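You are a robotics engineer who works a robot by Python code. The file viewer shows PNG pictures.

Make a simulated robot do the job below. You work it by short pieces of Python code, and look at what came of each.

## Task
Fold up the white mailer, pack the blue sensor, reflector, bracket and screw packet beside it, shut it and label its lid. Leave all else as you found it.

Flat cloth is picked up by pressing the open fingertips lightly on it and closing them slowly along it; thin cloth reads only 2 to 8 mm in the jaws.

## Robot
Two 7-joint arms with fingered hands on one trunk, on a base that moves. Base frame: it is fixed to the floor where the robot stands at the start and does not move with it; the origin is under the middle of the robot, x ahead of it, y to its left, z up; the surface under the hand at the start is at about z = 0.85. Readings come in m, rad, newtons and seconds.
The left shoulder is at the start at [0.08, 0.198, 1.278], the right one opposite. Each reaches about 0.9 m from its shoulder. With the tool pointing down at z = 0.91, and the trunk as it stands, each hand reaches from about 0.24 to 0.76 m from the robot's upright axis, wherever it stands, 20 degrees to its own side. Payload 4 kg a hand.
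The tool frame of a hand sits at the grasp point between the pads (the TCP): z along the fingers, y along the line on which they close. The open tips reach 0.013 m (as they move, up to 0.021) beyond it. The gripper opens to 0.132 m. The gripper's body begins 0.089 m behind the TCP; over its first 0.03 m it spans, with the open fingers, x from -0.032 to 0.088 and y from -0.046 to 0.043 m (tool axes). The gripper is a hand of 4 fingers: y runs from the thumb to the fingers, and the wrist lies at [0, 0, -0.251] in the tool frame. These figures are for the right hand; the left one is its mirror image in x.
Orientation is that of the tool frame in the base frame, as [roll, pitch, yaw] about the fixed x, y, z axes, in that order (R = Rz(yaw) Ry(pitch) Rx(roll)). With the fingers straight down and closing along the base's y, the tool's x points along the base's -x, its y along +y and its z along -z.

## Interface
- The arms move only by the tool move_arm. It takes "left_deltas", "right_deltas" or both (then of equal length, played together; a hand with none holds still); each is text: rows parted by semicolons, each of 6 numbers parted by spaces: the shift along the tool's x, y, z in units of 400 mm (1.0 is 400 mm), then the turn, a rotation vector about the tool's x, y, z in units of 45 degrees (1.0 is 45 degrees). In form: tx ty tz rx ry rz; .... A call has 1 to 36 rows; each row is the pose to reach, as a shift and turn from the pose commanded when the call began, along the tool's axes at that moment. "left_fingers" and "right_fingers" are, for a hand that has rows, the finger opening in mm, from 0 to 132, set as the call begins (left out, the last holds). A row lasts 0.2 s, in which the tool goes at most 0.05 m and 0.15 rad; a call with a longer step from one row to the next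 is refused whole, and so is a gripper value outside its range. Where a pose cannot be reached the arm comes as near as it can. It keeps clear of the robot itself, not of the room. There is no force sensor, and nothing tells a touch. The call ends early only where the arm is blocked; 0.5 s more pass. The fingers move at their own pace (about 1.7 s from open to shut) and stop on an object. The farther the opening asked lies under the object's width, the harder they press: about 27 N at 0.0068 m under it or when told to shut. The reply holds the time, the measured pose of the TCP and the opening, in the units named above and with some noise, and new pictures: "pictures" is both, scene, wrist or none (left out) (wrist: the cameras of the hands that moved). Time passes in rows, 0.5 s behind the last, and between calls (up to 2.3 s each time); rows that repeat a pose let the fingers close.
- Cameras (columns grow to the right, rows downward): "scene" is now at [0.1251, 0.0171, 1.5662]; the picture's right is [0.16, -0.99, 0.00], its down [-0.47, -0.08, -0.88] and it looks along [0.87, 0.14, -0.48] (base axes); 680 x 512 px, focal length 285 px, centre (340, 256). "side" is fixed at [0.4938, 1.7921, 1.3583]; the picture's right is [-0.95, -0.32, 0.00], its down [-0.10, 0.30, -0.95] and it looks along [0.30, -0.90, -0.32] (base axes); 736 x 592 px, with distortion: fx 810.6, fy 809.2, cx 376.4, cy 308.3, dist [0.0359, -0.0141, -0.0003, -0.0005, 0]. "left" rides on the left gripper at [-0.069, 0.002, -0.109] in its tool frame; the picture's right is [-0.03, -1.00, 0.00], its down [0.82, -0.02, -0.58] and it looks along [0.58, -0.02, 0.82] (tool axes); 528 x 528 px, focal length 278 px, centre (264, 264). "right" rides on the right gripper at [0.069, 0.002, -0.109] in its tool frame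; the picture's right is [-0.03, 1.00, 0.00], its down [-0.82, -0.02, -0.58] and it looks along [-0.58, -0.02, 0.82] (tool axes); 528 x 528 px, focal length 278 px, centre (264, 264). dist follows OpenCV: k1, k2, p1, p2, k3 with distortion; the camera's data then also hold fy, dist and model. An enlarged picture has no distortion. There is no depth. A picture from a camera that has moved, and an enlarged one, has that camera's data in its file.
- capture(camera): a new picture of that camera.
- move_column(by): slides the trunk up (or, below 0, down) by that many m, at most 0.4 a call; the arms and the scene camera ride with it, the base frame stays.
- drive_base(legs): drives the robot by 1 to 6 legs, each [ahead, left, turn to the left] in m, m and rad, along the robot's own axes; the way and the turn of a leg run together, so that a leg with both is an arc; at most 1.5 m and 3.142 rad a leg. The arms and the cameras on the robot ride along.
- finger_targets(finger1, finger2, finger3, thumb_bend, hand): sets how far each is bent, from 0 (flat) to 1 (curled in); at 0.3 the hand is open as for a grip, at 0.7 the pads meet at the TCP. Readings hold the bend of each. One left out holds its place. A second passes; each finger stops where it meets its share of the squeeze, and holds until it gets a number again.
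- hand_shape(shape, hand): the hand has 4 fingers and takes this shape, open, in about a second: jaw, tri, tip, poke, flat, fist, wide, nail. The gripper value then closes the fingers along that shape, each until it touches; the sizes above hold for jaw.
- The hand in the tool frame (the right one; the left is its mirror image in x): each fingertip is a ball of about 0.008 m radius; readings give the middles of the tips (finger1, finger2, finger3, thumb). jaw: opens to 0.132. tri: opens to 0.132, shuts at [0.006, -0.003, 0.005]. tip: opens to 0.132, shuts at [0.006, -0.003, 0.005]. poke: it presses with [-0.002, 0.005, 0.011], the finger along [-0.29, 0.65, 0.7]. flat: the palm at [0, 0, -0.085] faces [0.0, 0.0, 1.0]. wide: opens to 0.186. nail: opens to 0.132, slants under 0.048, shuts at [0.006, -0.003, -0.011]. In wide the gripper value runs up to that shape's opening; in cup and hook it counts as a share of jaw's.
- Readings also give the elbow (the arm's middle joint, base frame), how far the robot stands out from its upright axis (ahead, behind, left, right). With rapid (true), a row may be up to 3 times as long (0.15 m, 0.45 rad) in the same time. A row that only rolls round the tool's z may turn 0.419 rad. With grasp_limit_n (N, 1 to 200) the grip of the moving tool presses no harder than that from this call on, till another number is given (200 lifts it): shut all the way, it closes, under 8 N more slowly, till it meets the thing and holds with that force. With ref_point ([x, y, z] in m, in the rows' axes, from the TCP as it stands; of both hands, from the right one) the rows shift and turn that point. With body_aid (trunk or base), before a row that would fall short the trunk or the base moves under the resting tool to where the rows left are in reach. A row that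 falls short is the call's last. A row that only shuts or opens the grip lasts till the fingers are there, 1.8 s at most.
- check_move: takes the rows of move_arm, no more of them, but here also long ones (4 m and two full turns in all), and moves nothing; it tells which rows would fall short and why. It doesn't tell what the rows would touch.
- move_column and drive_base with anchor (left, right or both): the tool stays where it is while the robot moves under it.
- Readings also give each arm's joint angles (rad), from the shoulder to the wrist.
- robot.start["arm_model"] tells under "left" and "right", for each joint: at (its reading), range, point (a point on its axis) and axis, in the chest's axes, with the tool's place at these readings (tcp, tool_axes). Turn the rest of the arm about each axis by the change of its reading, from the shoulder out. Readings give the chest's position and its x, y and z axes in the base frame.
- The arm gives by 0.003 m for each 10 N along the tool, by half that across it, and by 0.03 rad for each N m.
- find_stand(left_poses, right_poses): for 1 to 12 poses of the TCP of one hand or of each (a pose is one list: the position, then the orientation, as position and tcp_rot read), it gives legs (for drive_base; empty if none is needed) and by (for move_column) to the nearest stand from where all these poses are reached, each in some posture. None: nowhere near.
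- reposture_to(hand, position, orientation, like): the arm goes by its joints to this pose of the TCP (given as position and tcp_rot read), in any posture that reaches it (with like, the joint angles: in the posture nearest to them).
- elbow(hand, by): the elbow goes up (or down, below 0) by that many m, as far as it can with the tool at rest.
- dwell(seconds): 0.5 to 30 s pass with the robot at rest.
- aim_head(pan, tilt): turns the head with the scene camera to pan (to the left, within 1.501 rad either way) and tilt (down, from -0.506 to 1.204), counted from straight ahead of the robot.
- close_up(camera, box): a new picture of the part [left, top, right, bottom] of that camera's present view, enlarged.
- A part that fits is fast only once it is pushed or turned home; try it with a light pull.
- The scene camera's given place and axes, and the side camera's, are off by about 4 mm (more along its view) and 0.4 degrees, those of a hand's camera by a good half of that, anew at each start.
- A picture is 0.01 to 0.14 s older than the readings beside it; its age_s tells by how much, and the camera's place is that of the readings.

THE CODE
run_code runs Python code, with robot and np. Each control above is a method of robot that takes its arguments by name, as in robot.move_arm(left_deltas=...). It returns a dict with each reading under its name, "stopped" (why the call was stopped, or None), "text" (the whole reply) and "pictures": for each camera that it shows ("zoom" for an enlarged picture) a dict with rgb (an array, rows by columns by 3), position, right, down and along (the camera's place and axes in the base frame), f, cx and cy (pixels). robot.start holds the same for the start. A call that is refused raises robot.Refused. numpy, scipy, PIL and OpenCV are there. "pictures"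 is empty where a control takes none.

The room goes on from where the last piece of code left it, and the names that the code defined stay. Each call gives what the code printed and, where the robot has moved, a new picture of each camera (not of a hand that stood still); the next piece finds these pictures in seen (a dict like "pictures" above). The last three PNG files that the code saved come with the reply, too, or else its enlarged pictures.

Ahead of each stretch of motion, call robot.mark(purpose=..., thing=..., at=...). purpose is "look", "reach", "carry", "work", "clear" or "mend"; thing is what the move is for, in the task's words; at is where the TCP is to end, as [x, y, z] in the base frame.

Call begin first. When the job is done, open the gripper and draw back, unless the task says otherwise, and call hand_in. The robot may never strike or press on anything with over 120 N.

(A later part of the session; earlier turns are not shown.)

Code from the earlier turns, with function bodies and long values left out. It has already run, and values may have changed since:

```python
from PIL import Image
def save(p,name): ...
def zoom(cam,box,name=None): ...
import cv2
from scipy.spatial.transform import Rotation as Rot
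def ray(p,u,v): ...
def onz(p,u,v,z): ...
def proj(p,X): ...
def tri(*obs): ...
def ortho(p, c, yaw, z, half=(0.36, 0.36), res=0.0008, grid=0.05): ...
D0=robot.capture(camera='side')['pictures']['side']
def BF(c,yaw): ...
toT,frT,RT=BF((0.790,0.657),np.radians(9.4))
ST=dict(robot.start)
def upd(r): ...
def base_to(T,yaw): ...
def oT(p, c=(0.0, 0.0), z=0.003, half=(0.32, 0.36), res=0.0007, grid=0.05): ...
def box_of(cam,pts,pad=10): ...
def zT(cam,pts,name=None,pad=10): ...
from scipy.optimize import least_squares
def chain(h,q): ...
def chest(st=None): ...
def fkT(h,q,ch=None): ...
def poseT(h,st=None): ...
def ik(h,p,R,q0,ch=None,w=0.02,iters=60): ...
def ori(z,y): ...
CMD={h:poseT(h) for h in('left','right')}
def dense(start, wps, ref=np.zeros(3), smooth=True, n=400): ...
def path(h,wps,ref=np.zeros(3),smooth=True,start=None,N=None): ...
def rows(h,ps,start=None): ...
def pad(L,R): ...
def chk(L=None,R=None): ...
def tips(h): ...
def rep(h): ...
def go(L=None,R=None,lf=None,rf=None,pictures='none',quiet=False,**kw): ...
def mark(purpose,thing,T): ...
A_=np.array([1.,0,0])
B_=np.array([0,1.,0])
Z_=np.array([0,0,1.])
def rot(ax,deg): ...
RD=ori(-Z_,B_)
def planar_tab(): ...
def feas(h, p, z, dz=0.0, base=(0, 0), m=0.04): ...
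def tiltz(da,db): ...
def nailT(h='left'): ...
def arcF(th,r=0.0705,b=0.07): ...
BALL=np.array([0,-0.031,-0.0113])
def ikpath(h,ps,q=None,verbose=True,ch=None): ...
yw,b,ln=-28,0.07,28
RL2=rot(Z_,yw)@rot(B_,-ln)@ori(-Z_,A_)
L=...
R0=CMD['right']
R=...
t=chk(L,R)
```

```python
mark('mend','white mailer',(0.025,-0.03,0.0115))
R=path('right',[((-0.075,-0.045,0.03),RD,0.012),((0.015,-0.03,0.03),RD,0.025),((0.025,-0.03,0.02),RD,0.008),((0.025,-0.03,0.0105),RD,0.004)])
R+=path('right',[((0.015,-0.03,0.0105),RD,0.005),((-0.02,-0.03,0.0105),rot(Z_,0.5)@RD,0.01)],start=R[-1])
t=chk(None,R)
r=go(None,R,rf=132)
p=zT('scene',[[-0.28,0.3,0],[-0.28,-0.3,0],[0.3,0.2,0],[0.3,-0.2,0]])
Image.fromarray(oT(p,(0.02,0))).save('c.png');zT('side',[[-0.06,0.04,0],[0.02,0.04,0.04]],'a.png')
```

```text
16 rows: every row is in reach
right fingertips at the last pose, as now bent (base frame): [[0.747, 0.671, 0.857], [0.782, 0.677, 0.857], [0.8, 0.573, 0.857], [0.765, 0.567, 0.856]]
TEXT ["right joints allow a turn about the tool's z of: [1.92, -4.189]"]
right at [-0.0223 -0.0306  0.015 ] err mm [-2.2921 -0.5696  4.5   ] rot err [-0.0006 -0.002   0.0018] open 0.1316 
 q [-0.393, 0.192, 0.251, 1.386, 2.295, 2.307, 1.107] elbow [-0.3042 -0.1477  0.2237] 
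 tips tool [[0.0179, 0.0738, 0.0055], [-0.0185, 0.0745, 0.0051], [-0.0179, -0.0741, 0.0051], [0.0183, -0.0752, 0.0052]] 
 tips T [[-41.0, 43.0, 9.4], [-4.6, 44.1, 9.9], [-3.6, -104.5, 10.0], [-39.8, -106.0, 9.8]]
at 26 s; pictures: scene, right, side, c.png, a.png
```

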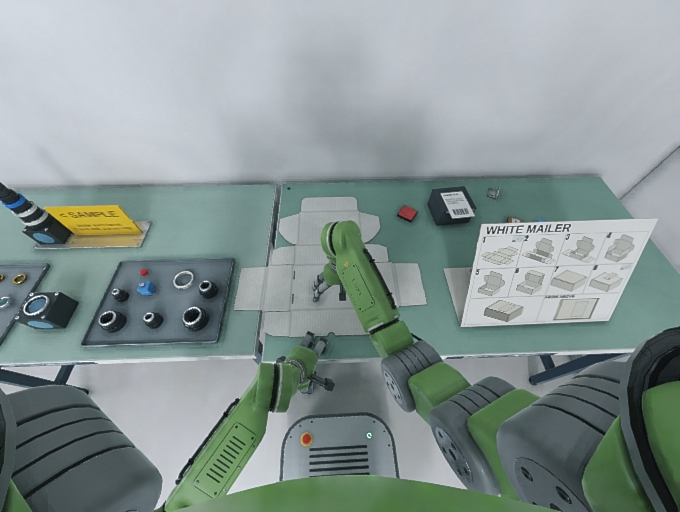

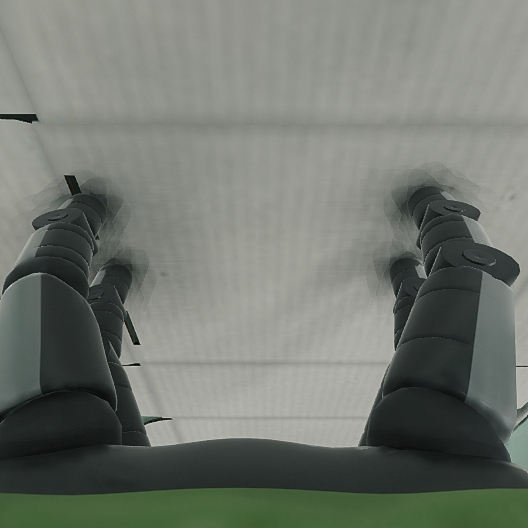

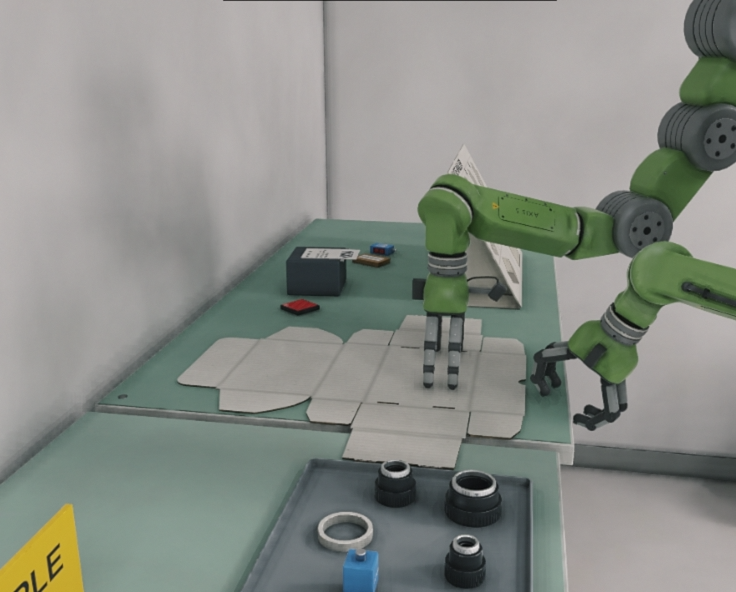

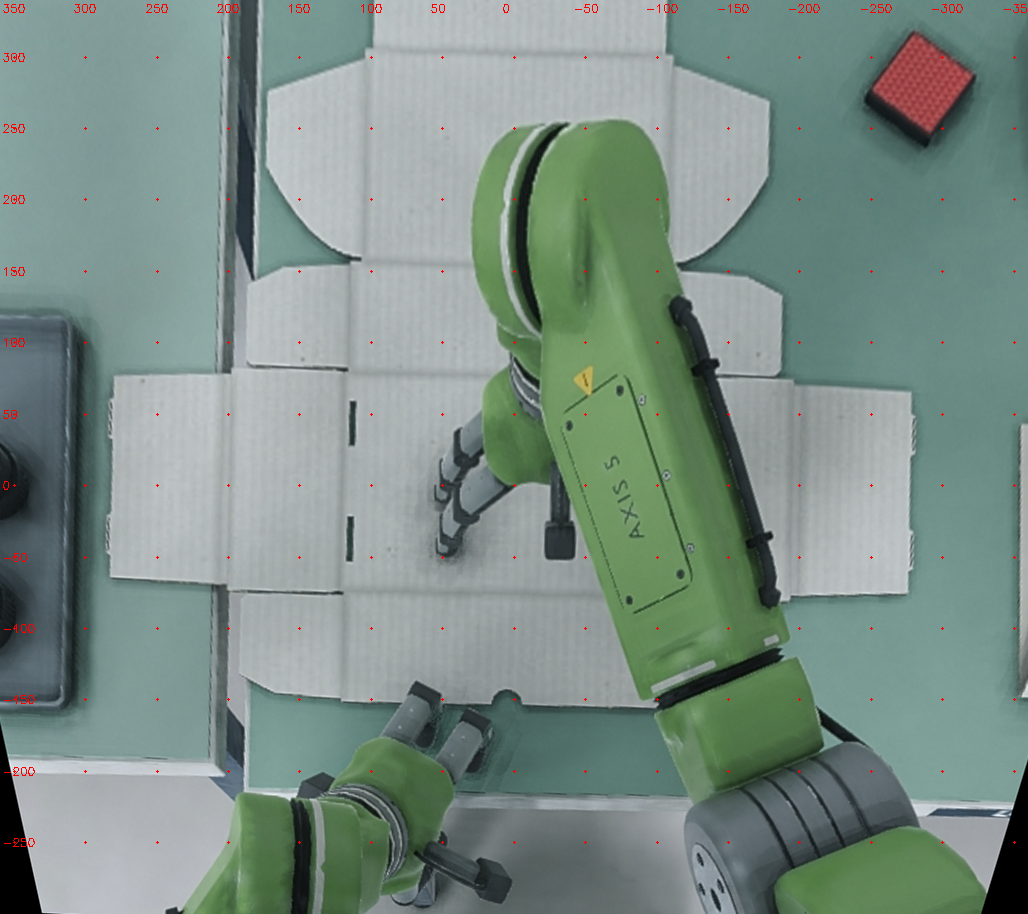

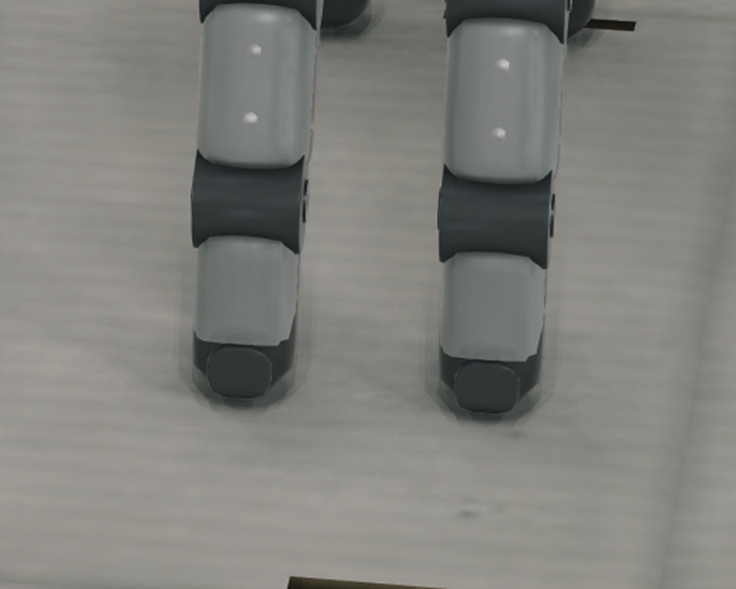

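```python
FN=np.array([0,0.0275,-0.0004]);RB=np.array([0.018,-0.074,0.005])
RLp=rot(B_,6)@ori(-Z_,A_);RRp=rot(A_,3)@RD
print((RRp@np.array([0,0.148,0])))
p0=CMD['left'][0]+CMD['left'][1]@FN
L1=path('left',[(p0+[-0.003,0,0.05],CMD['left'][1],0.02),((0.04,0.22,0.06),rot(B_,0)@ori(-Z_,A_),0.045),((0.091,0.241,0.018),RLp,0.025),((0.091,0.241,-0.002),RLp,0.007)],ref=FN)
p0=CMD['right'][0]+CMD['right'][1]@RB
R1=path('right',[(p0+[0.005,-0.005,0.025],RD,0.012),((0.075,-0.228,0.035),RRp,0.03),((0.087,-0.238,0.02),RRp,0.015),((0.087,-0.238,0.0065),RRp,0.005)],ref=RB,N=len(L1))
L2=path('left',[((0.075,0.241,-0.002),RLp,0.006),((-0.008,0.241,-0.002),RLp,0.013),((-0.0175,0.241,-0.002),RLp,0.006)],ref=FN,start=L1[-1])
R2=path('right',[((0.073,-0.238,0.0065),RRp,0.006),((-0.003,-0.238,0.0065),RRp,0.012),((-0.0105,-0.238,0.0065),RRp,0.005)],ref=RB,start=R1[-1],N=len(L2))
t=chk(L1+L2,R1+R2)
if 'every row' in t:
    mark('mend','white mailer',L1[-1][0])
    r=go(L1,R1)
    zT('side',[[0.0,0.24,0],[0.14,0.24,0.06]],'a.png');zT('side',[[0.03,-0.24,0],[0.14,-0.24,0.04]],'b.png')
```

```text
[0.     0.1478 0.0077]
27 rows: every row is in reach
left fingertips at the last pose, as now bent (base frame): [[0.74, 0.874, 0.86], [0.734, 0.909, 0.86], [0.673, 0.899, 0.866], [0.679, 0.864, 0.866]]
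right fingertips at the last pose, as now bent (base frame): [[0.793, 0.564, 0.866], [0.828, 0.571, 0.866], [0.852, 0.424, 0.858], [0.816, 0.417, 0.858]]
TEXT ["left joints allow a turn about the tool's z of: [5.411, -0.698]", "right joints allow a turn about the tool's z of: [2.094, -4.014]"]
left at [0.0625 0.2405 0.0021] err mm [-1.0864 -0.4819  1.6233] rot err [ 0.     -0.0011  0.0041] open 0.0473 
 q [0.091, 0.461, 0.223, 0.963, 2.37, 2.176, 2.293] elbow [-0.2205  0.215   0.2666] 
 tips tool [[-0.0182, 0.0312, -0.0108], [0.0186, 0.0315, -0.0109], [0.0178, -0.0311, -0.0116], [-0.0184, -0.0309, -0.0113]] 
 tips T [[94.7, 222.5, 9.6], [94.9, 259.3, 9.7], [32.7, 258.2, 16.9], [33.0, 222.0, 16.5]]
right at [ 0.1041 -0.1678  0.0178] err mm [-0.9009 -3.3916  2.434 ] rot err [-0.0018  0.003   0.0025] open 0.1312 
 q [-0.04, 0.574, 0.108, 0.986, 2.503, 2.053, 0.92] elbow [-0.2021 -0.1912  0.2732] 
 tips tool [[0.0179, 0.0738, 0.0055], [-0.0185, 0.0736, 0.0049], [-0.0179, -0.0741, 0.0051], [0.0184, -0.0751, 0.0051]] 
 tips T [[86.0, -93.8, 16.1], [122.4, -94.0, 16.6], [122.2, -241.5, 8.9], [85.9, -242.5, 9.0]]
at 30 s; pictures: scene, right, left, side, a.png, b.png
```

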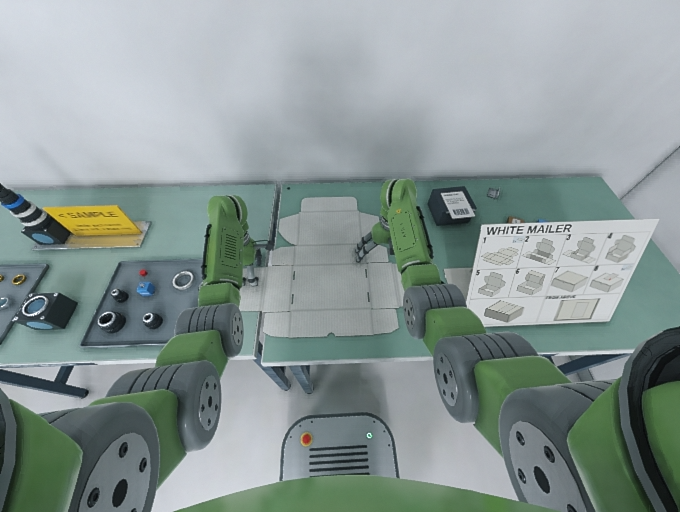

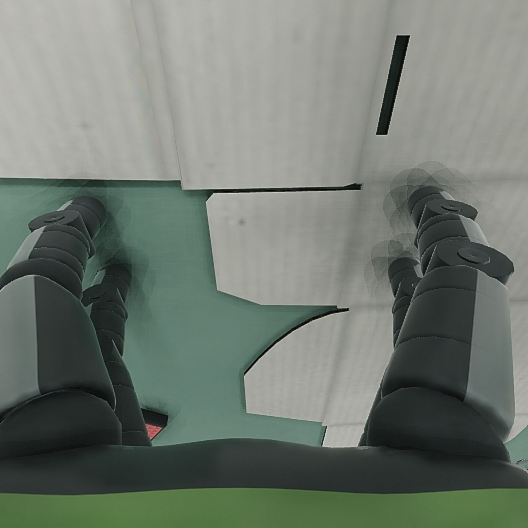

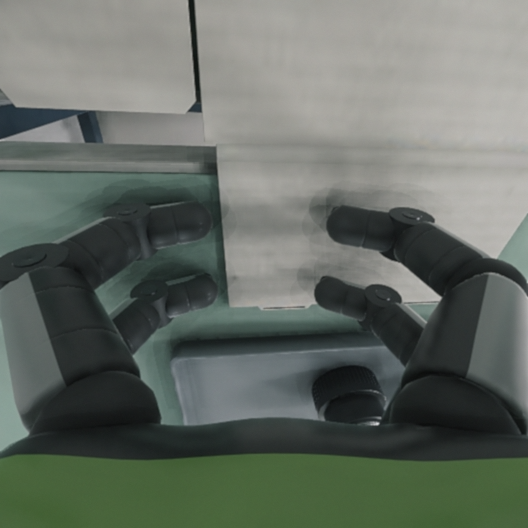

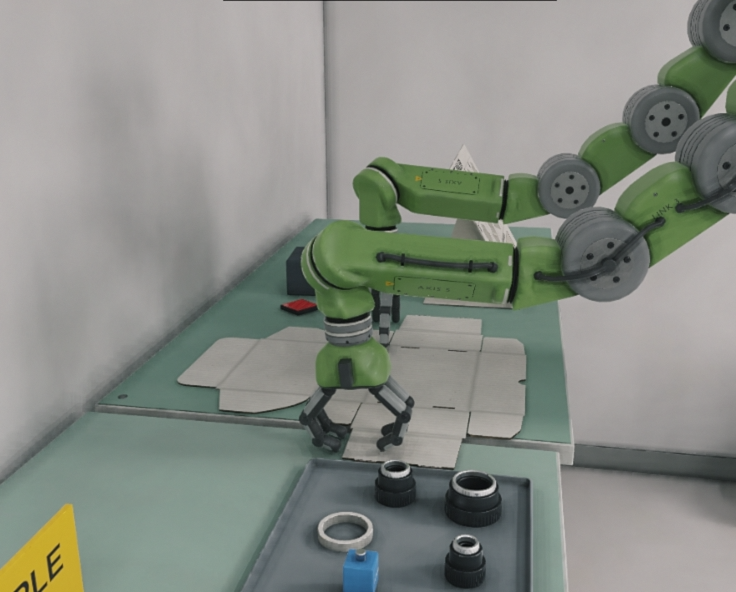

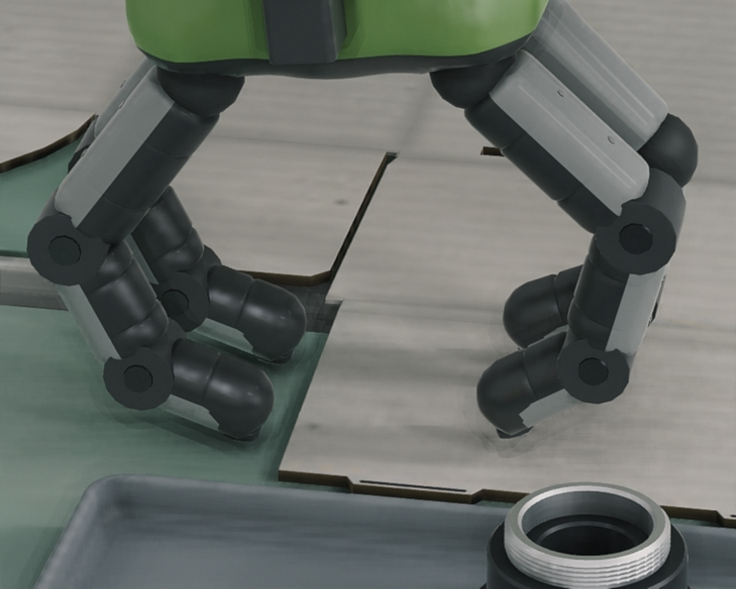

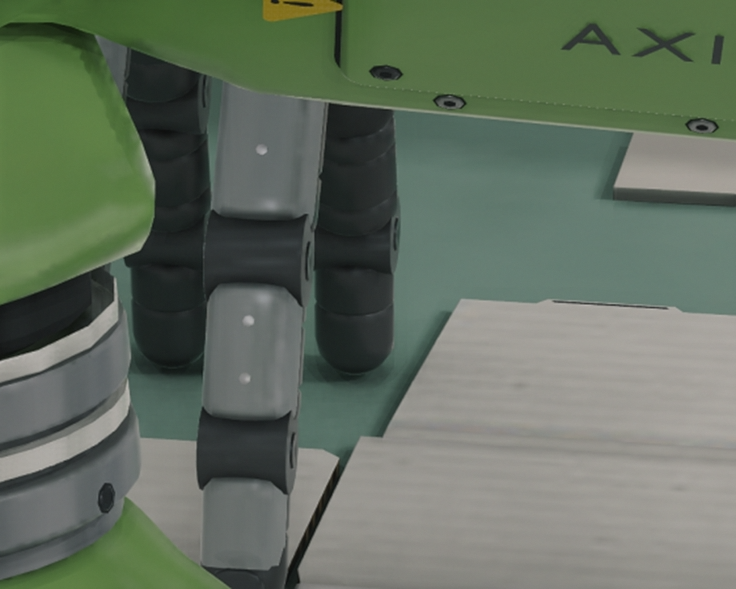

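```python
mark('carry','white mailer',L2[-1][0])
r=go(L2,R2)
p=zT('scene',[[-0.28,0.3,0],[-0.28,-0.3,0],[0.3,0.2,0],[0.3,-0.2,0]])
Image.fromarray(oT(p,(0.02,0))).save('c.png')
```

```text
TEXT ["left joints allow a turn about the tool's z of: [5.411, -0.873]", "right joints allow a turn about the tool's z of: [2.269, -3.84]"]
left at [-0.0437  0.2405  0.0029] err mm [ 1.1789 -0.5317  2.4233] rot err [ 0.     -0.0011  0.0041] open 0.0474 
 q [0.112, 0.003, 0.445, 1.347, 2.197, 2.431, 2.1] elbow [-0.3246  0.2057  0.2197] 
 tips tool [[-0.0182, 0.0312, -0.0108], [0.0186, 0.0315, -0.0109], [0.0178, -0.0311, -0.0116], [-0.0184, -0.0309, -0.0113]] 
 tips T [[-11.5, 222.4, 10.4], [-11.3, 259.2, 10.5], [-73.5, 258.1, 17.7], [-73.2, 221.9, 17.3]]
right at [ 0.0073 -0.166   0.0153] err mm [-0.2174 -1.6556 -0.066 ] rot err [-0.0038  0.001   0.0045] open 0.1307 
 q [-0.049, 0.155, 0.297, 1.386, 2.339, 2.321, 0.771] elbow [-0.2977 -0.1976  0.2218] 
 tips tool [[0.0179, 0.0738, 0.0055], [-0.0185, 0.0736, 0.0049], [-0.0179, -0.0741, 0.0051], [0.018, -0.0739, 0.0055]] 
 tips T [[-11.0, -92.1, 13.4], [25.4, -92.2, 14.0], [25.5, -239.7, 6.6], [-10.4, -239.6, 6.2]]
at 33 s; pictures: scene, right, left, side, c.png
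```

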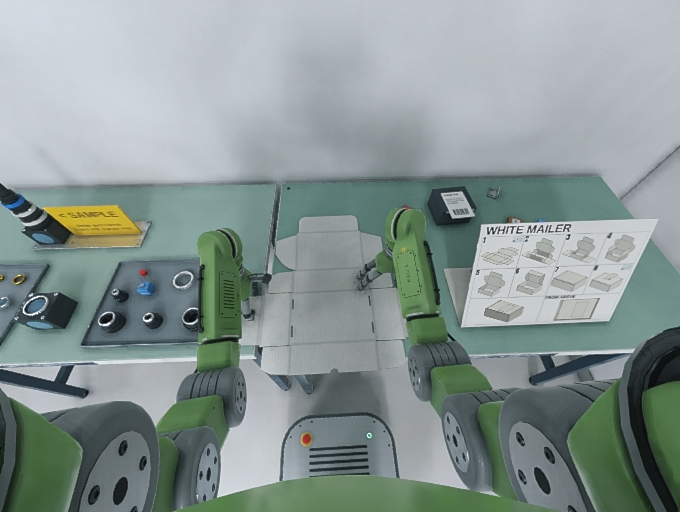

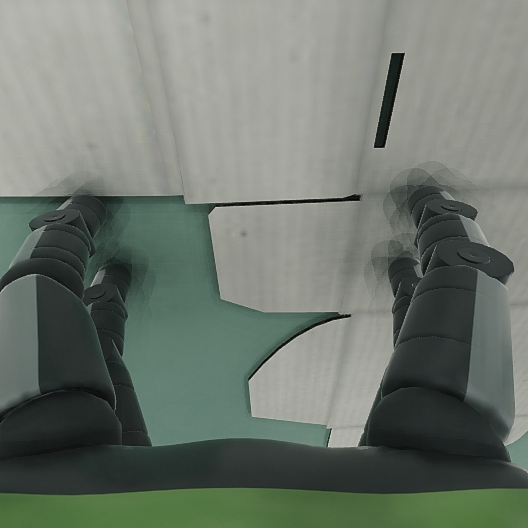

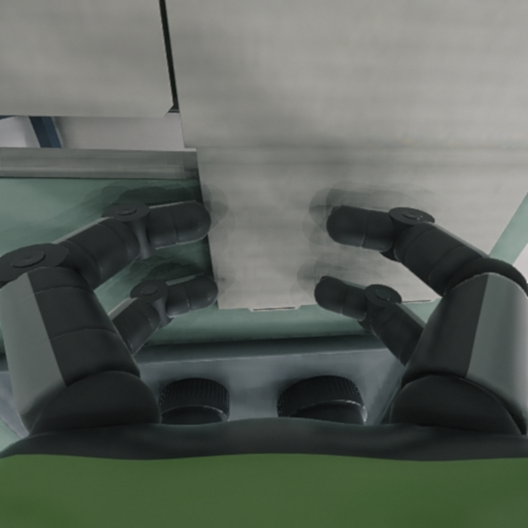

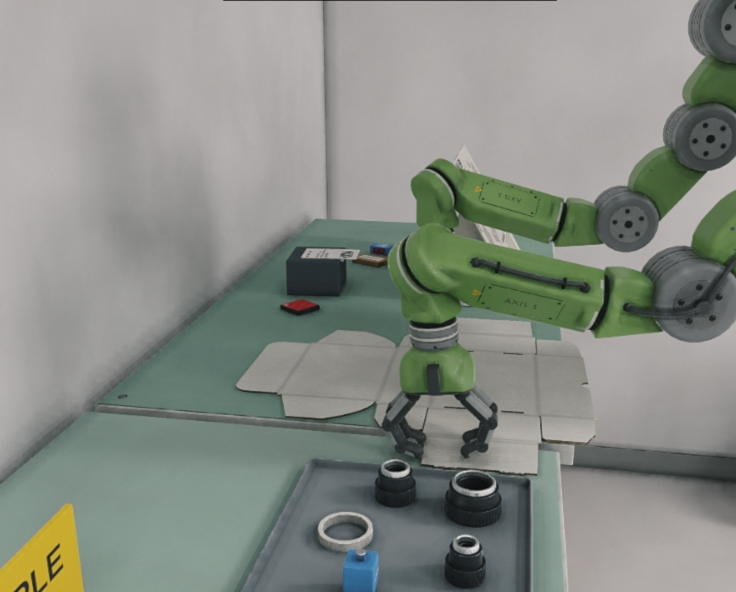

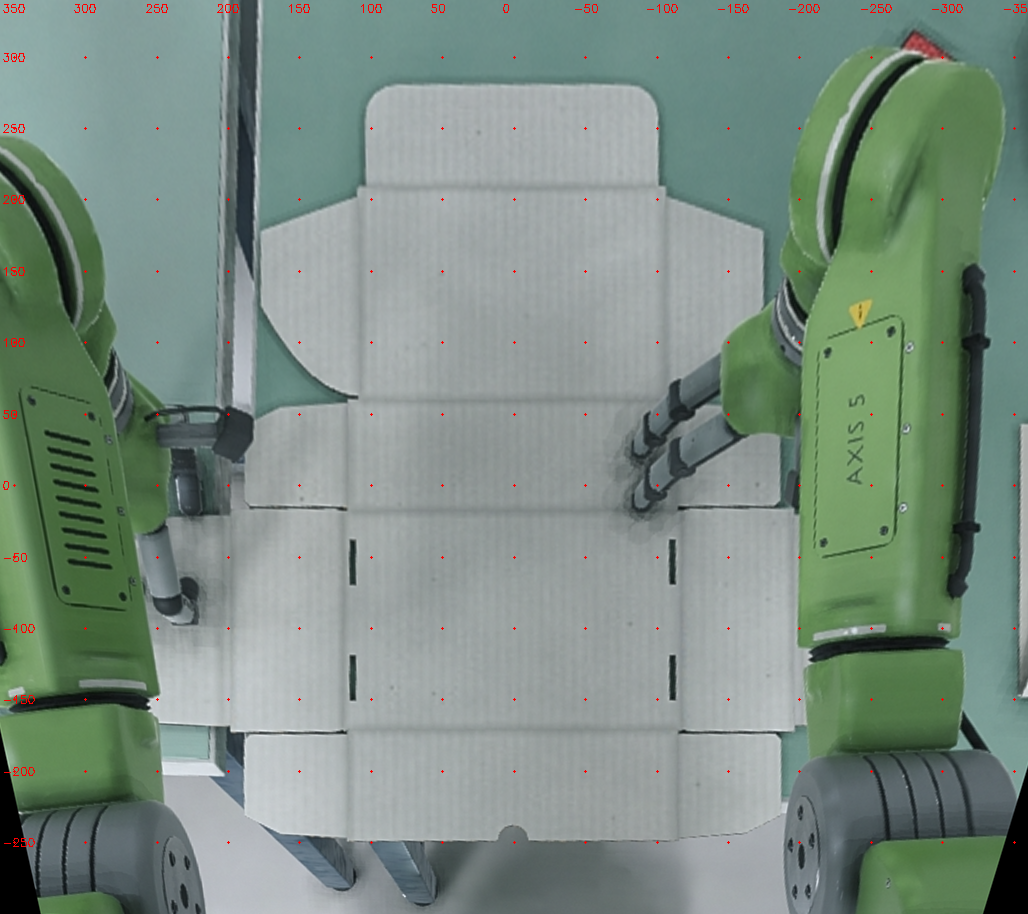

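```python
AC=-0.094;BC=0.001
BALL=np.array([0,-0.031,-0.0113]);LEAD=np.array([0.018,-0.031,-0.0113])
def RH(yw,ln):return rot(Z_,yw)@rot(B_,-ln)@ori(-Z_,A_)
p0=CMD['left'][0]+CMD['left'][1]@LEAD
L=path('left',[(p0+[0.004,0,0.025],CMD['left'][1],0.015),((-0.17,0.16,0.06),RH(-22,15),0.045),((-0.255,0.095,0.03),RH(-36,27),0.035),((-0.264,0.092,0.0),RH(-36,28),0.015),((-0.26,0.09,-0.0135),RH(-36,28),0.01),((-0.228,0.085,-0.0135),RH(-32,28),0.012)],ref=LEAD)
p0=CMD['right'][0]
R=path('right',[(p0+[0.004,0,0.025],RRp,0.012),((-0.06,-0.055,0.04),RD,0.025),((-0.065,-0.045,0.021),RD,0.01),((-0.065,-0.045,0.0125),RD,0.004)])
print(len(L),len(R));o=ikpath('left',L);t=chk(L,R)
if 'every row' in t:
    mark('reach','white mailer',L[-1][0])
    r=go(L,R,rf=96)
    zT('side',[[-0.28,0.07,-0.03],[-0.12,0.07,0.07]],'a.png')
```

```text
16 12
max err 0.0002 
 min [-0.65 -0.8   0.1   1.33  2.13  1.28  1.96] 
 max [0.12 0.01 0.56 2.33 2.78 2.53 2.82] 
 end [-0.58 -0.68  0.13  2.18  2.75  1.34  2.79]
16 rows: every row is in reach
left fingertips at the last pose, as now bent (base frame): [[0.587, 0.648, 0.867], [0.601, 0.681, 0.867], [0.551, 0.702, 0.838], [0.537, 0.669, 0.838]]
right fingertips at the last pose, as now bent (base frame): [[0.702, 0.67, 0.859], [0.737, 0.676, 0.859], [0.761, 0.53, 0.859], [0.726, 0.523, 0.859]]
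TEXT ["left joints allow a turn about the tool's z of: [5.76, -0.175]", "right joints allow a turn about the tool's z of: [1.92, -4.189]"]
left at [-0.212   0.0501 -0.0076] err mm [-2.1375 -2.3273  1.3237] rot err [0.0042 0.001  0.0007] open 0.0474 
 q [-0.616, -0.675, 0.126, 2.189, 2.723, 1.363, 2.82] elbow [-0.5628  0.2897  0.2296] 
 tips tool [[-0.0182, 0.0312, -0.0108], [0.0186, 0.0315, -0.0109], [0.0178, -0.0311, -0.0116], [-0.0184, -0.0309, -0.0113]] 
 tips T [[-202.5, 22.7, 16.5], [-182.8, 53.8, 16.8], [-230.5, 82.6, -11.8], [-249.4, 51.8, -12.1]]
right at [-0.0671 -0.0452  0.0168] err mm [-2.0914 -0.2498  4.3   ] rot err [-0.0026 -0.004  -0.0005] open 0.096 
 q [-0.405, 0.021, 0.314, 1.546, 2.229, 2.402, 1.061] elbow [-0.3445 -0.1643  0.2092] 
 tips tool [[0.0181, 0.0562, 0.0051], [-0.0176, 0.056, 0.0051], [-0.018, -0.056, 0.0054], [0.0176, -0.0548, 0.005]] 
 tips T [[-85.1, 10.9, 11.5], [-49.4, 10.7, 11.6], [-49.1, -101.3, 11.6], [-84.7, -100.1, 11.9]]
at 37 s; pictures: scene, right, left, side, a.png
```

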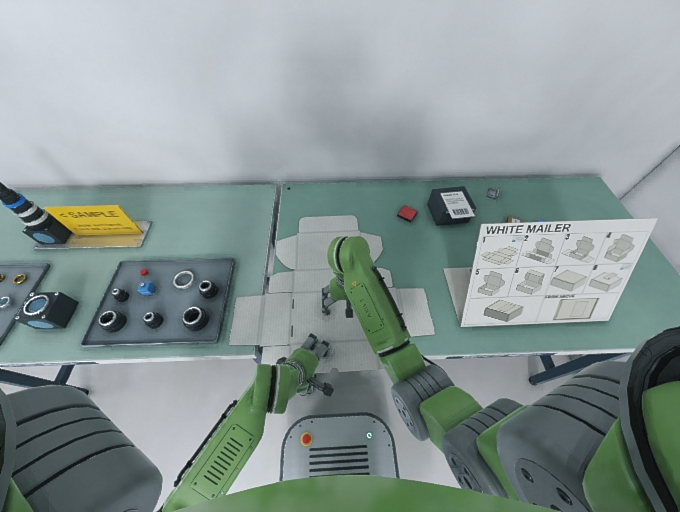

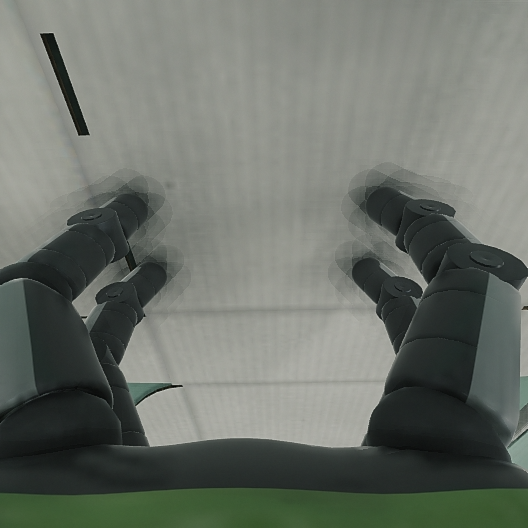

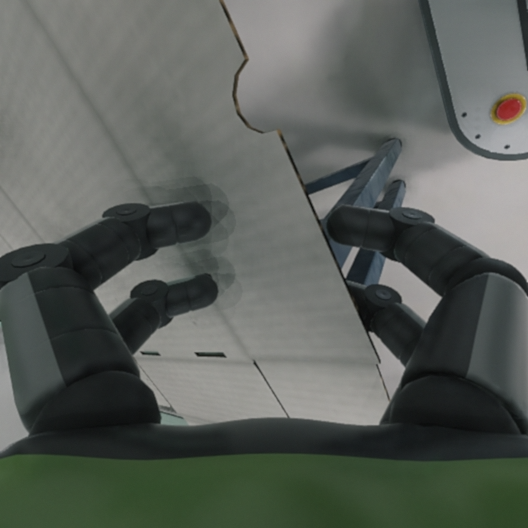

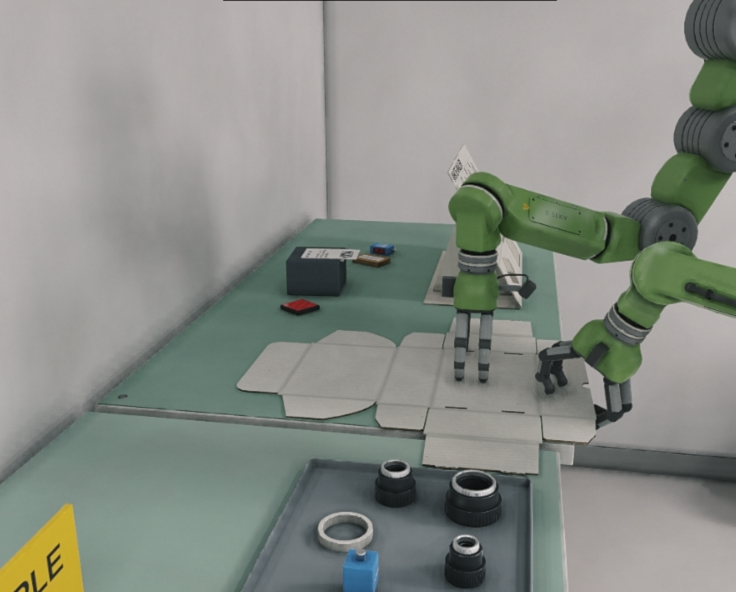

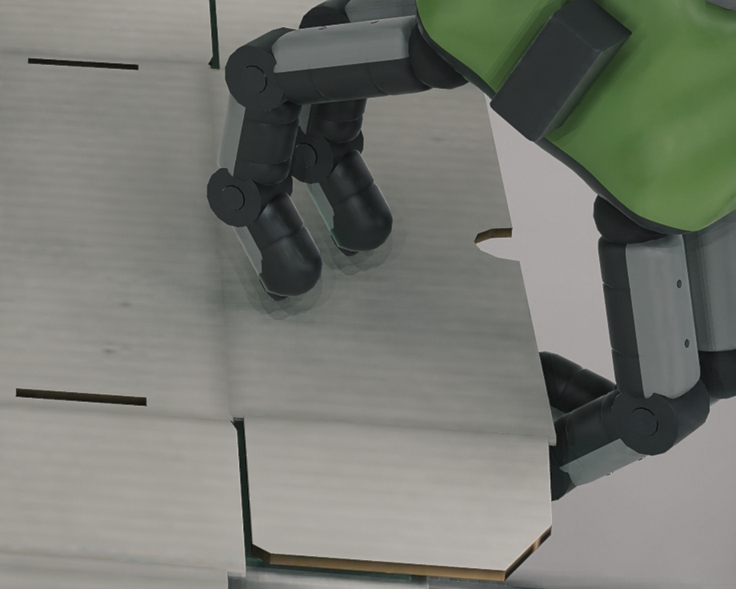

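```python
def arcF(th,r=0.057,b=0.088,off=0.010):
    t=np.radians(th);return np.array([AC-0.0765-r*np.cos(t)-off*np.sin(t),b,0.002+r*np.sin(t)-off*np.cos(t)])
ths=[5,20,40,60,80,95,112]
L=path('left',[(arcF(t),RH(np.interp(t,[0,112],[-32,-18]),np.interp(t,[0,112],[28,20])),0.012) for t in ths],ref=LEAD)
Lb=path('left',[(arcF(t),RH(-20,20),0.014) for t in(95,80,65,50)],ref=LEAD,start=L[-1])
o=ikpath('left',L+Lb);t=chk(L+Lb)
if 'every row' in t:
    mark('work','white mailer',L[-1][0])
    r=go(L);zT('side',[[-0.25,0.12,-0.0],[-0.08,0.12,0.1]],'a.png',pad=25)
    r=go(Lb);zT('side',[[-0.25,0.12,-0.0],[-0.08,0.12,0.1]],'b.png',pad=25)
```

```text
max err 0.0001 
 min [-0.57 -0.69  0.14  2.08  2.42  1.4   2.59] 
 max [-0.45 -0.45  0.36  2.25  2.73  2.02  2.77] 
 end [-0.57 -0.59  0.29  2.19  2.46  1.88  2.75]
15 rows: every row is in reach
left fingertips at the last pose, as now bent (base frame): [[0.614, 0.661, 0.912], [0.62, 0.697, 0.912], [0.563, 0.707, 0.89], [0.556, 0.672, 0.89]]
TEXT ["left joints allow a turn about the tool's z of: [5.76, -0.349]"]
left at [-0.1347  0.0594  0.0584] err mm [-2.1063 -1.2861 -0.1796] rot err [-0.003   0.0004  0.0013] open 0.044 
 q [-0.471, -0.461, 0.37, 2.087, 2.416, 2.019, 2.616] elbow [-0.4788  0.2196  0.2033] 
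 tips tool [[-0.0175, 0.0302, -0.0116], [0.0186, 0.0315, -0.0109], [0.0172, -0.0282, -0.0118], [-0.0184, -0.0309, -0.0113]] 
 tips T [[-116.9, 35.3, 79.7], [-104.4, 69.2, 79.4], [-158.5, 85.2, 59.8], [-171.7, 52.0, 58.5]]
TEXT ["left joints allow a turn about the tool's z of: [5.934, -0.175]"]
left at [-0.1919  0.0579  0.0407] err mm [-1.9665 -1.8777  1.4792] rot err [0.0047 0.0041 0.0002] open 0.0451 
 q [-0.604, -0.599, 0.298, 2.199, 2.44, 1.902, 2.772] elbow [-0.521   0.2583  0.2116] 
 tips tool [[-0.0175, 0.0302, -0.0116], [0.0186, 0.0315, -0.0109], [0.0183, -0.0316, -0.0108], [-0.0184, -0.0309, -0.0113]] 
 tips T [[-174.9, 33.0, 61.7], [-161.2, 66.5, 61.6], [-217.0, 86.5, 40.3], [-229.1, 51.9, 40.9]]
at 41 s; pictures: scene, left, side, a.png, b.png
```

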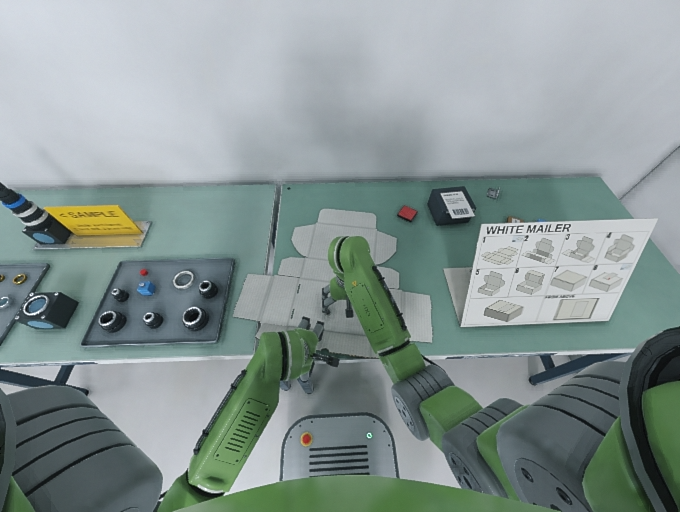

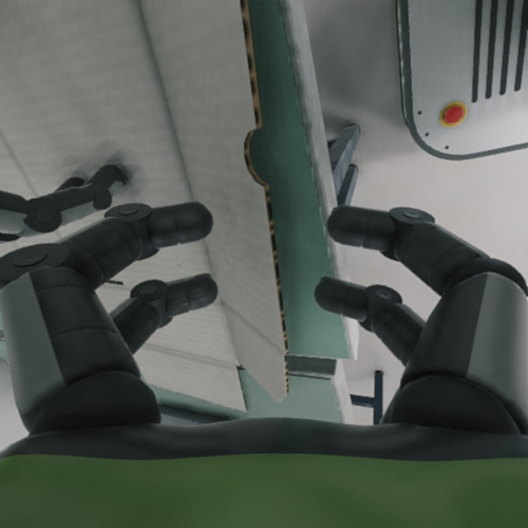

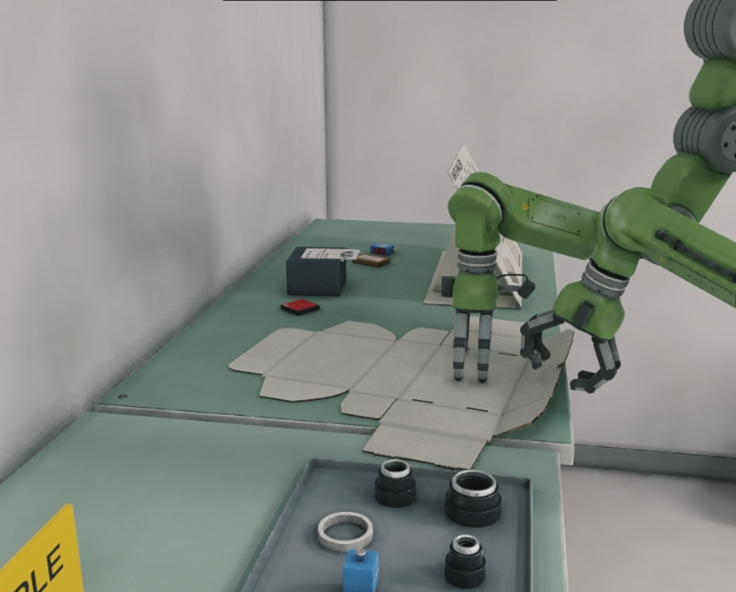

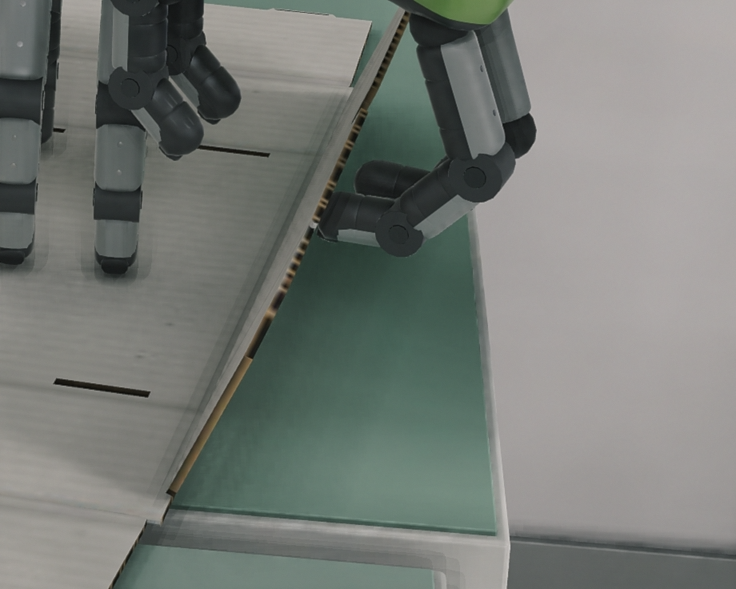

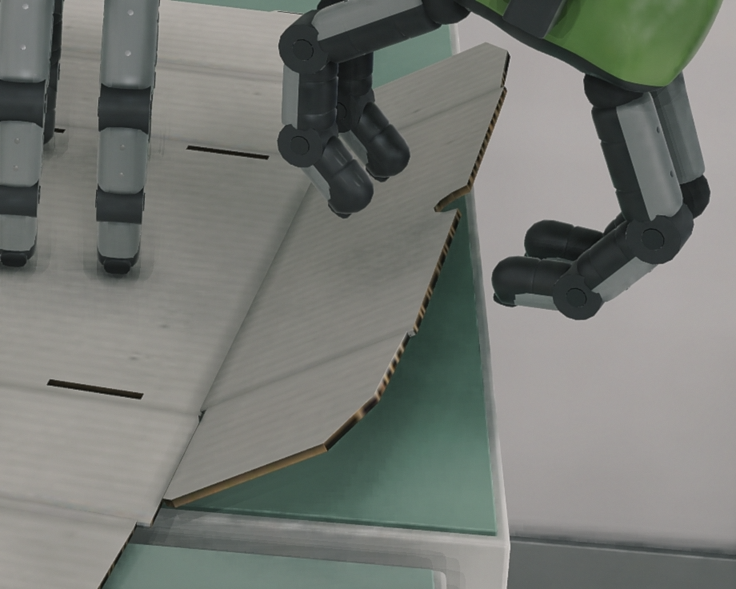

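```python
def Hm(R=np.eye(3),t=(0,0,0)):
    M=np.eye(4);M[:3,:3]=R;M[:3,3]=t;return M
HD,HW,WH=0.0766,0.117,0.0777
BX=dict(a=-0.094,b=0.001,yaw=0,front=0,back=0,lid=0,tuck=0,eFL=0,eFR=0,eBL=0,eBR=0,fL=0,fR=0,oL=0,oR=0,gL=0,gR=0,iL=0,iR=0,roll=0,pitch=0,z=0.0015)
def frames(s):
    # every panel frame: x outward from its crease, z the inner face's normal
    F={};F['base']=Hm(rot(Z_,s['yaw'])@rot(A_,s['roll'])@rot(B_,s['pitch']),(s['a'],s['b'],s['z']))
    def ch(par,t,yaw,ang):return F[par]@Hm(rot(Z_,yaw)@rot(B_,-ang),t)
    F['front']=ch('base',(-HD,0,0),180,s['front']);F['back']=ch('base',(HD,0,0),0,s['back'])
    F['lid']=ch('back',(WH,0,0),0,s['lid']);F['tuck']=ch('lid',(0.1487,0,0),0,s['tuck'])
    for n,g in(('L',1),('R',-1)):
        F['eF'+n]=ch('front',(0,-g*0.115,0),-g*90,s['eF'+n]);F['eB'+n]=ch('back',(0,g*0.115,0),g*90,s['eB'+n])
        F['f'+n]=ch('lid',(0,g*0.1055,0),g*90,s['f'+n])
        F['o'+n]=ch('base',(0,g*HW,0),g*90,s['o'+n]);F['g'+n]=ch('o'+n,(0.079,0,0),0,s['g'+n]);F['i'+n]=ch('g'+n,(0.0065,0,0),0,s['i'+n])
    return F
def outl():
    O={'base':[(-HD,-HW),(HD,-HW),(HD,HW),(-HD,HW)],'front':[(0,-.115),(WH,-.115),(WH,.115),(0,.115)],'back':[(0,-.115),(WH,-.115),(WH,.115),(0,.115)],
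       'lid':[(0,-.1065),(.1487,-.1065),(.1487,.1065),(0,.1065)],'tuck':[(0,-.1023),(.055,-.1023),(.067,-.096),(.0714,-.085),(.0714,.085),(.067,.096),(.055,.1023),(0,.1023)]}
    ear=[(0,.003),(.069,.003),(.0723,.006),(.0723,.058),(.048,.071),(0,.0745)]
    fl=[(0,.002),(.02,.009),(.04,.024),(.07,.062),(.07,.118),(0,.143)]
    for n,g in(('L',1),('R',-1)):
        O['eF'+n]=[(x,g*y) for x,y in ear];O['eB'+n]=[(x,-g*y) for x,y in ear];O['f'+n]=[(x,-g*y) for x,y in fl]
        O['o'+n]=[(0,-.078),(.079,-.078),(.079,.078),(0,.078)];O['g'+n]=[(0,-.074),(.0065,-.074),(.0065,.074),(0,.074)];O['i'+n]=[(0,-.074),(.078,-.0705),(.078,.0705),(0,.074)]
    return O
OUT=outl()
def PT(s,pan,x,y,z=0):return (frames(s)[pan]@np.array([x,y,z,1]))[:3]
def draw(p,s,name=None,only=None,col=(255,0,0)):
    im=np.ascontiguousarray(p['rgb'].copy());F=frames(s)
    for k,o in OUT.items():
        if only and k not in only:continue
        X=np.array([(F[k]@np.array([x,y,0.0015,1]))[:3] for x,y in o]);W=frT(X)
        if np.any((W-p['position'])@p['along']<0.02):continue
        cv2.polylines(im,[np.round(proj(p,W)*16).astype(np.int32)],True,col,1,cv2.LINE_AA,4)
    for g in(1,-1):
        for e in(1,-1):
            W=frT(np.array([PT(s,'base',e*0.025,g*0.1118,.0015),PT(s,'base',e*0.056,g*0.1118,.0015)]))
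            if np.all((W-p['position'])@p['along']>0.02):cv2.polylines(im,[np.round(proj(p,W)*16).astype(np.int32)],False,(0,0,255),1,cv2.LINE_AA,4)
    if name:Image.fromarray(im).save(name)
    return im
def fit(s,keys,obs):
    # obs: (picture,u,v,panel,x,y[,z])
    def f(v):
        t=dict(s);t.update({k:(x/1000 if k in('a','b','z') else x) for k,x in zip(keys,v)})
        return np.concatenate([(proj(o[0],frT(PT(t,o[3],o[4],o[5],o[6] if len(o)>6 else 0.0015)))-np.array(o[1:3]))/o[0]['f']*np.linalg.norm(frT(PT(t,o[3],o[4],o[5]))-o[0]['position'])*1000 for o in obs])
    r=least_squares(f,[s[k]*1000 if k in('a','b','z') else s[k] for k in keys]);t=dict(s);t.update({k:float(x/1000 if k in('a','b','z') else x) for k,x in zip(keys,r.x)})
    print({k:round(t[k],4) for k in keys},'res mm',np.round(np.linalg.norm(r.fun.reshape(-1,2),axis=1),1));return t
pS=zT('scene',[[-0.22,0.3,0],[-0.22,-0.3,0],[0.32,0.2,0],[0.32,-0.2,0]]);pD=zoom('side',[220,290,600,480])
BX.update(a=-0.072,b=0.0,yaw=-8,front=42)
draw(pS,BX,'a.png');draw(pD,BX,'b.png');Image.fromarray(oT(pS,(0.02,0))).save('c.png');rep('right')
```

```text
right at [-0.0665 -0.0451  0.0181] err mm [-1.4504 -0.0519  5.6   ] rot err [ 0.0016 -0.002   0.0005] open 0.0961 
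 q [-0.401, 0.023, 0.312, 1.546, 2.234, 2.4, 1.061] elbow [-0.3465 -0.1644  0.2104] 
 tips tool [[0.0179, 0.056, 0.0051], [-0.0176, 0.056, 0.0051], [-0.0184, -0.0569, 0.0047], [0.0188, -0.0558, 0.0053]] 
 tips T [[-84.4, 10.9, 13.1], [-48.9, 11.0, 13.1], [-48.0, -101.9, 13.3], [-85.2, -100.9, 12.7]]
at 41 s; pictures: a.png, b.png, c.png
```

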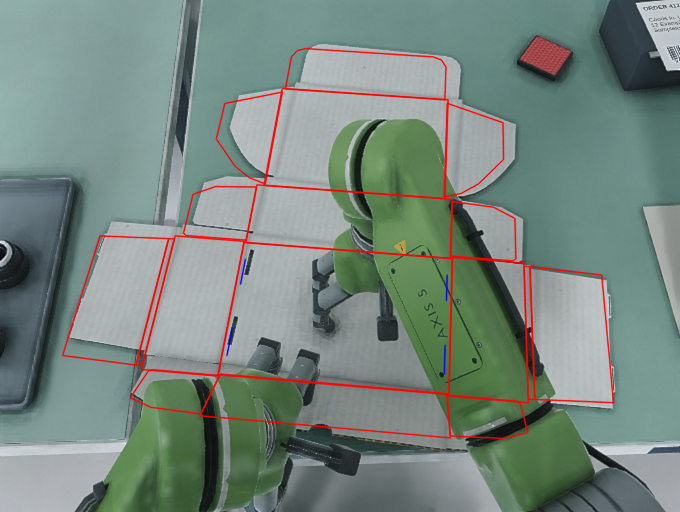

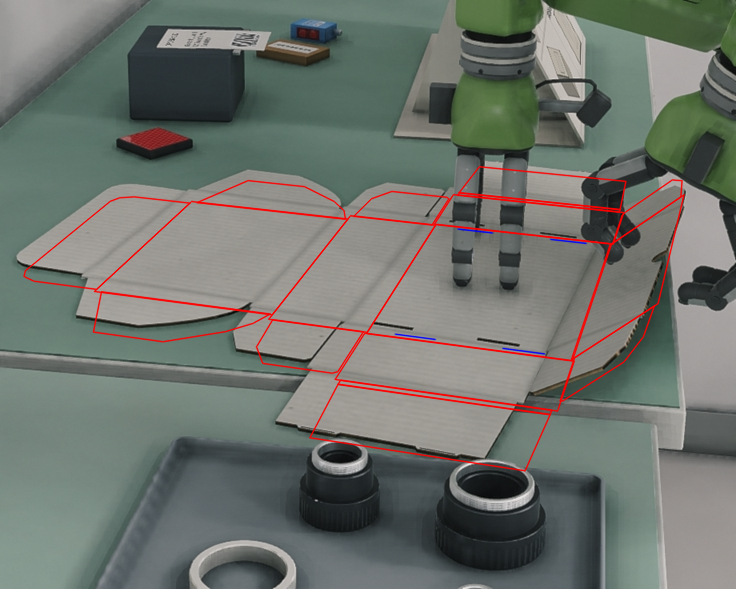

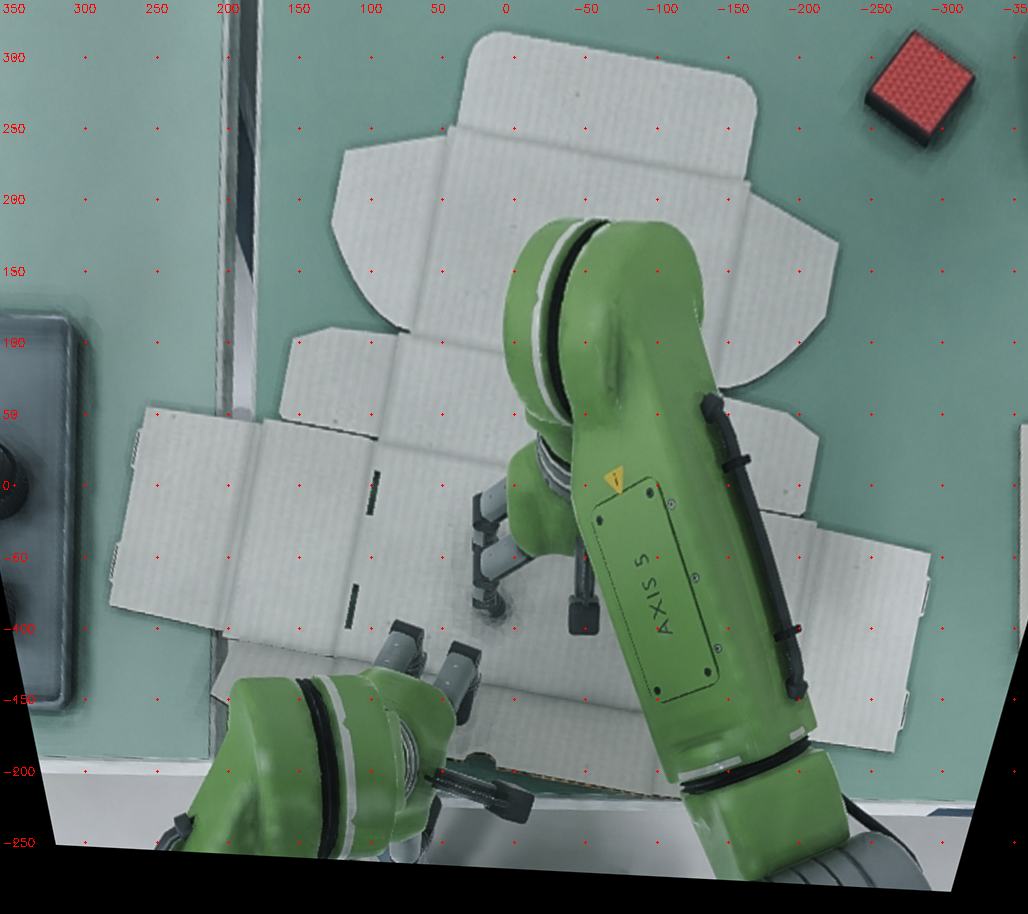

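```python
pD0=dict(position=np.array(D0['position']),right=np.array(D0['right']),down=np.array(D0['down']),along=np.array(D0['along']),f=1532.8,cx=389.2,cy=149.3)
B0=dict(BX,a=0.0005,b=0.002,yaw=0,front=0)
pts=[((451,224),(.0405,-.1118)),((541,229),(-.0405,-.1118)),((414,329),(.0405,.1118)),((520,337),(-.0405,.1118)),((546,452),(-.0705,.2805)),((332,433),(.0705,.2805)),((442,163),(.0705,-.2805)),((584,170),(-.0705,-.2805)),((87,302),(.303,.1065)),((95,345),(.273,.1757))]
def corr(p,v):
    q=dict(p);R=Rot.from_rotvec(v[3:]).as_matrix()
    q['position']=np.array(p['position'])+v[:3]
    for k in('right','down','along'):q[k]=R@np.array(p[k])
    return q
f=lambda v:np.r_[np.concatenate([proj(corr(pD0,v),frT(PT(B0,'base',*xy,.0015)))-uv for uv,xy in pts]),v[:3]/0.005,v[3:]/0.007]
r=least_squares(f,np.zeros(6));VS=r.x;print(VS,r.fun.round(1))
_zoom=zoom
def zoom(cam,box,name=None):
    p=_zoom(cam,box,name);return corr(p,VS) if cam=='side' else p
pDc=corr(pD,VS)
BX.update(a=-0.065,b=-0.004,yaw=-10.5)
pz=zT('side',[[-0.25,0.12,-0.0],[-0.08,0.12,0.1]],pad=25)
BX=fit(BX,['a','b','yaw','front'],[(pz,95,389,'base',-.0405,.1118),(pz,228,152,'base',-.0405,-.1118),(pz,410,334,'front',WH,-.115),(pz,503,88,'front',WH,.115),(pz,325,445,'eFL',.0723,.058),(pDc,277,421,'iL',.078,-.0705),(pDc,77,315,'fL',.07,-.118)])
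draw(pz,BX,'a.png');draw(pDc,BX,'b.png');draw(pS,BX,'c.png')
```

```text
[-0.0048 -0.0007 -0.0034  0.0001  0.0018 -0.0003] [-0.1  0.2  0.1  0.7  0.4  0.4  0.6 -0.  -0.4 -0.5  0.4  0.8  0.1 -0.9 -0.8 -0.2  0.7  1.  -0.9 -1.5 -1.  -0.1 -0.7  0.   0.3 -0. ]
{'a': -0.0649, 'b': -0.005, 'yaw': -10.3859, 'front': 29.9982} res mm [0.5 0.6 2.6 0.6 0.9 0.9 0.9]
at 41 s; pictures: a.png, b.png, c.png
```

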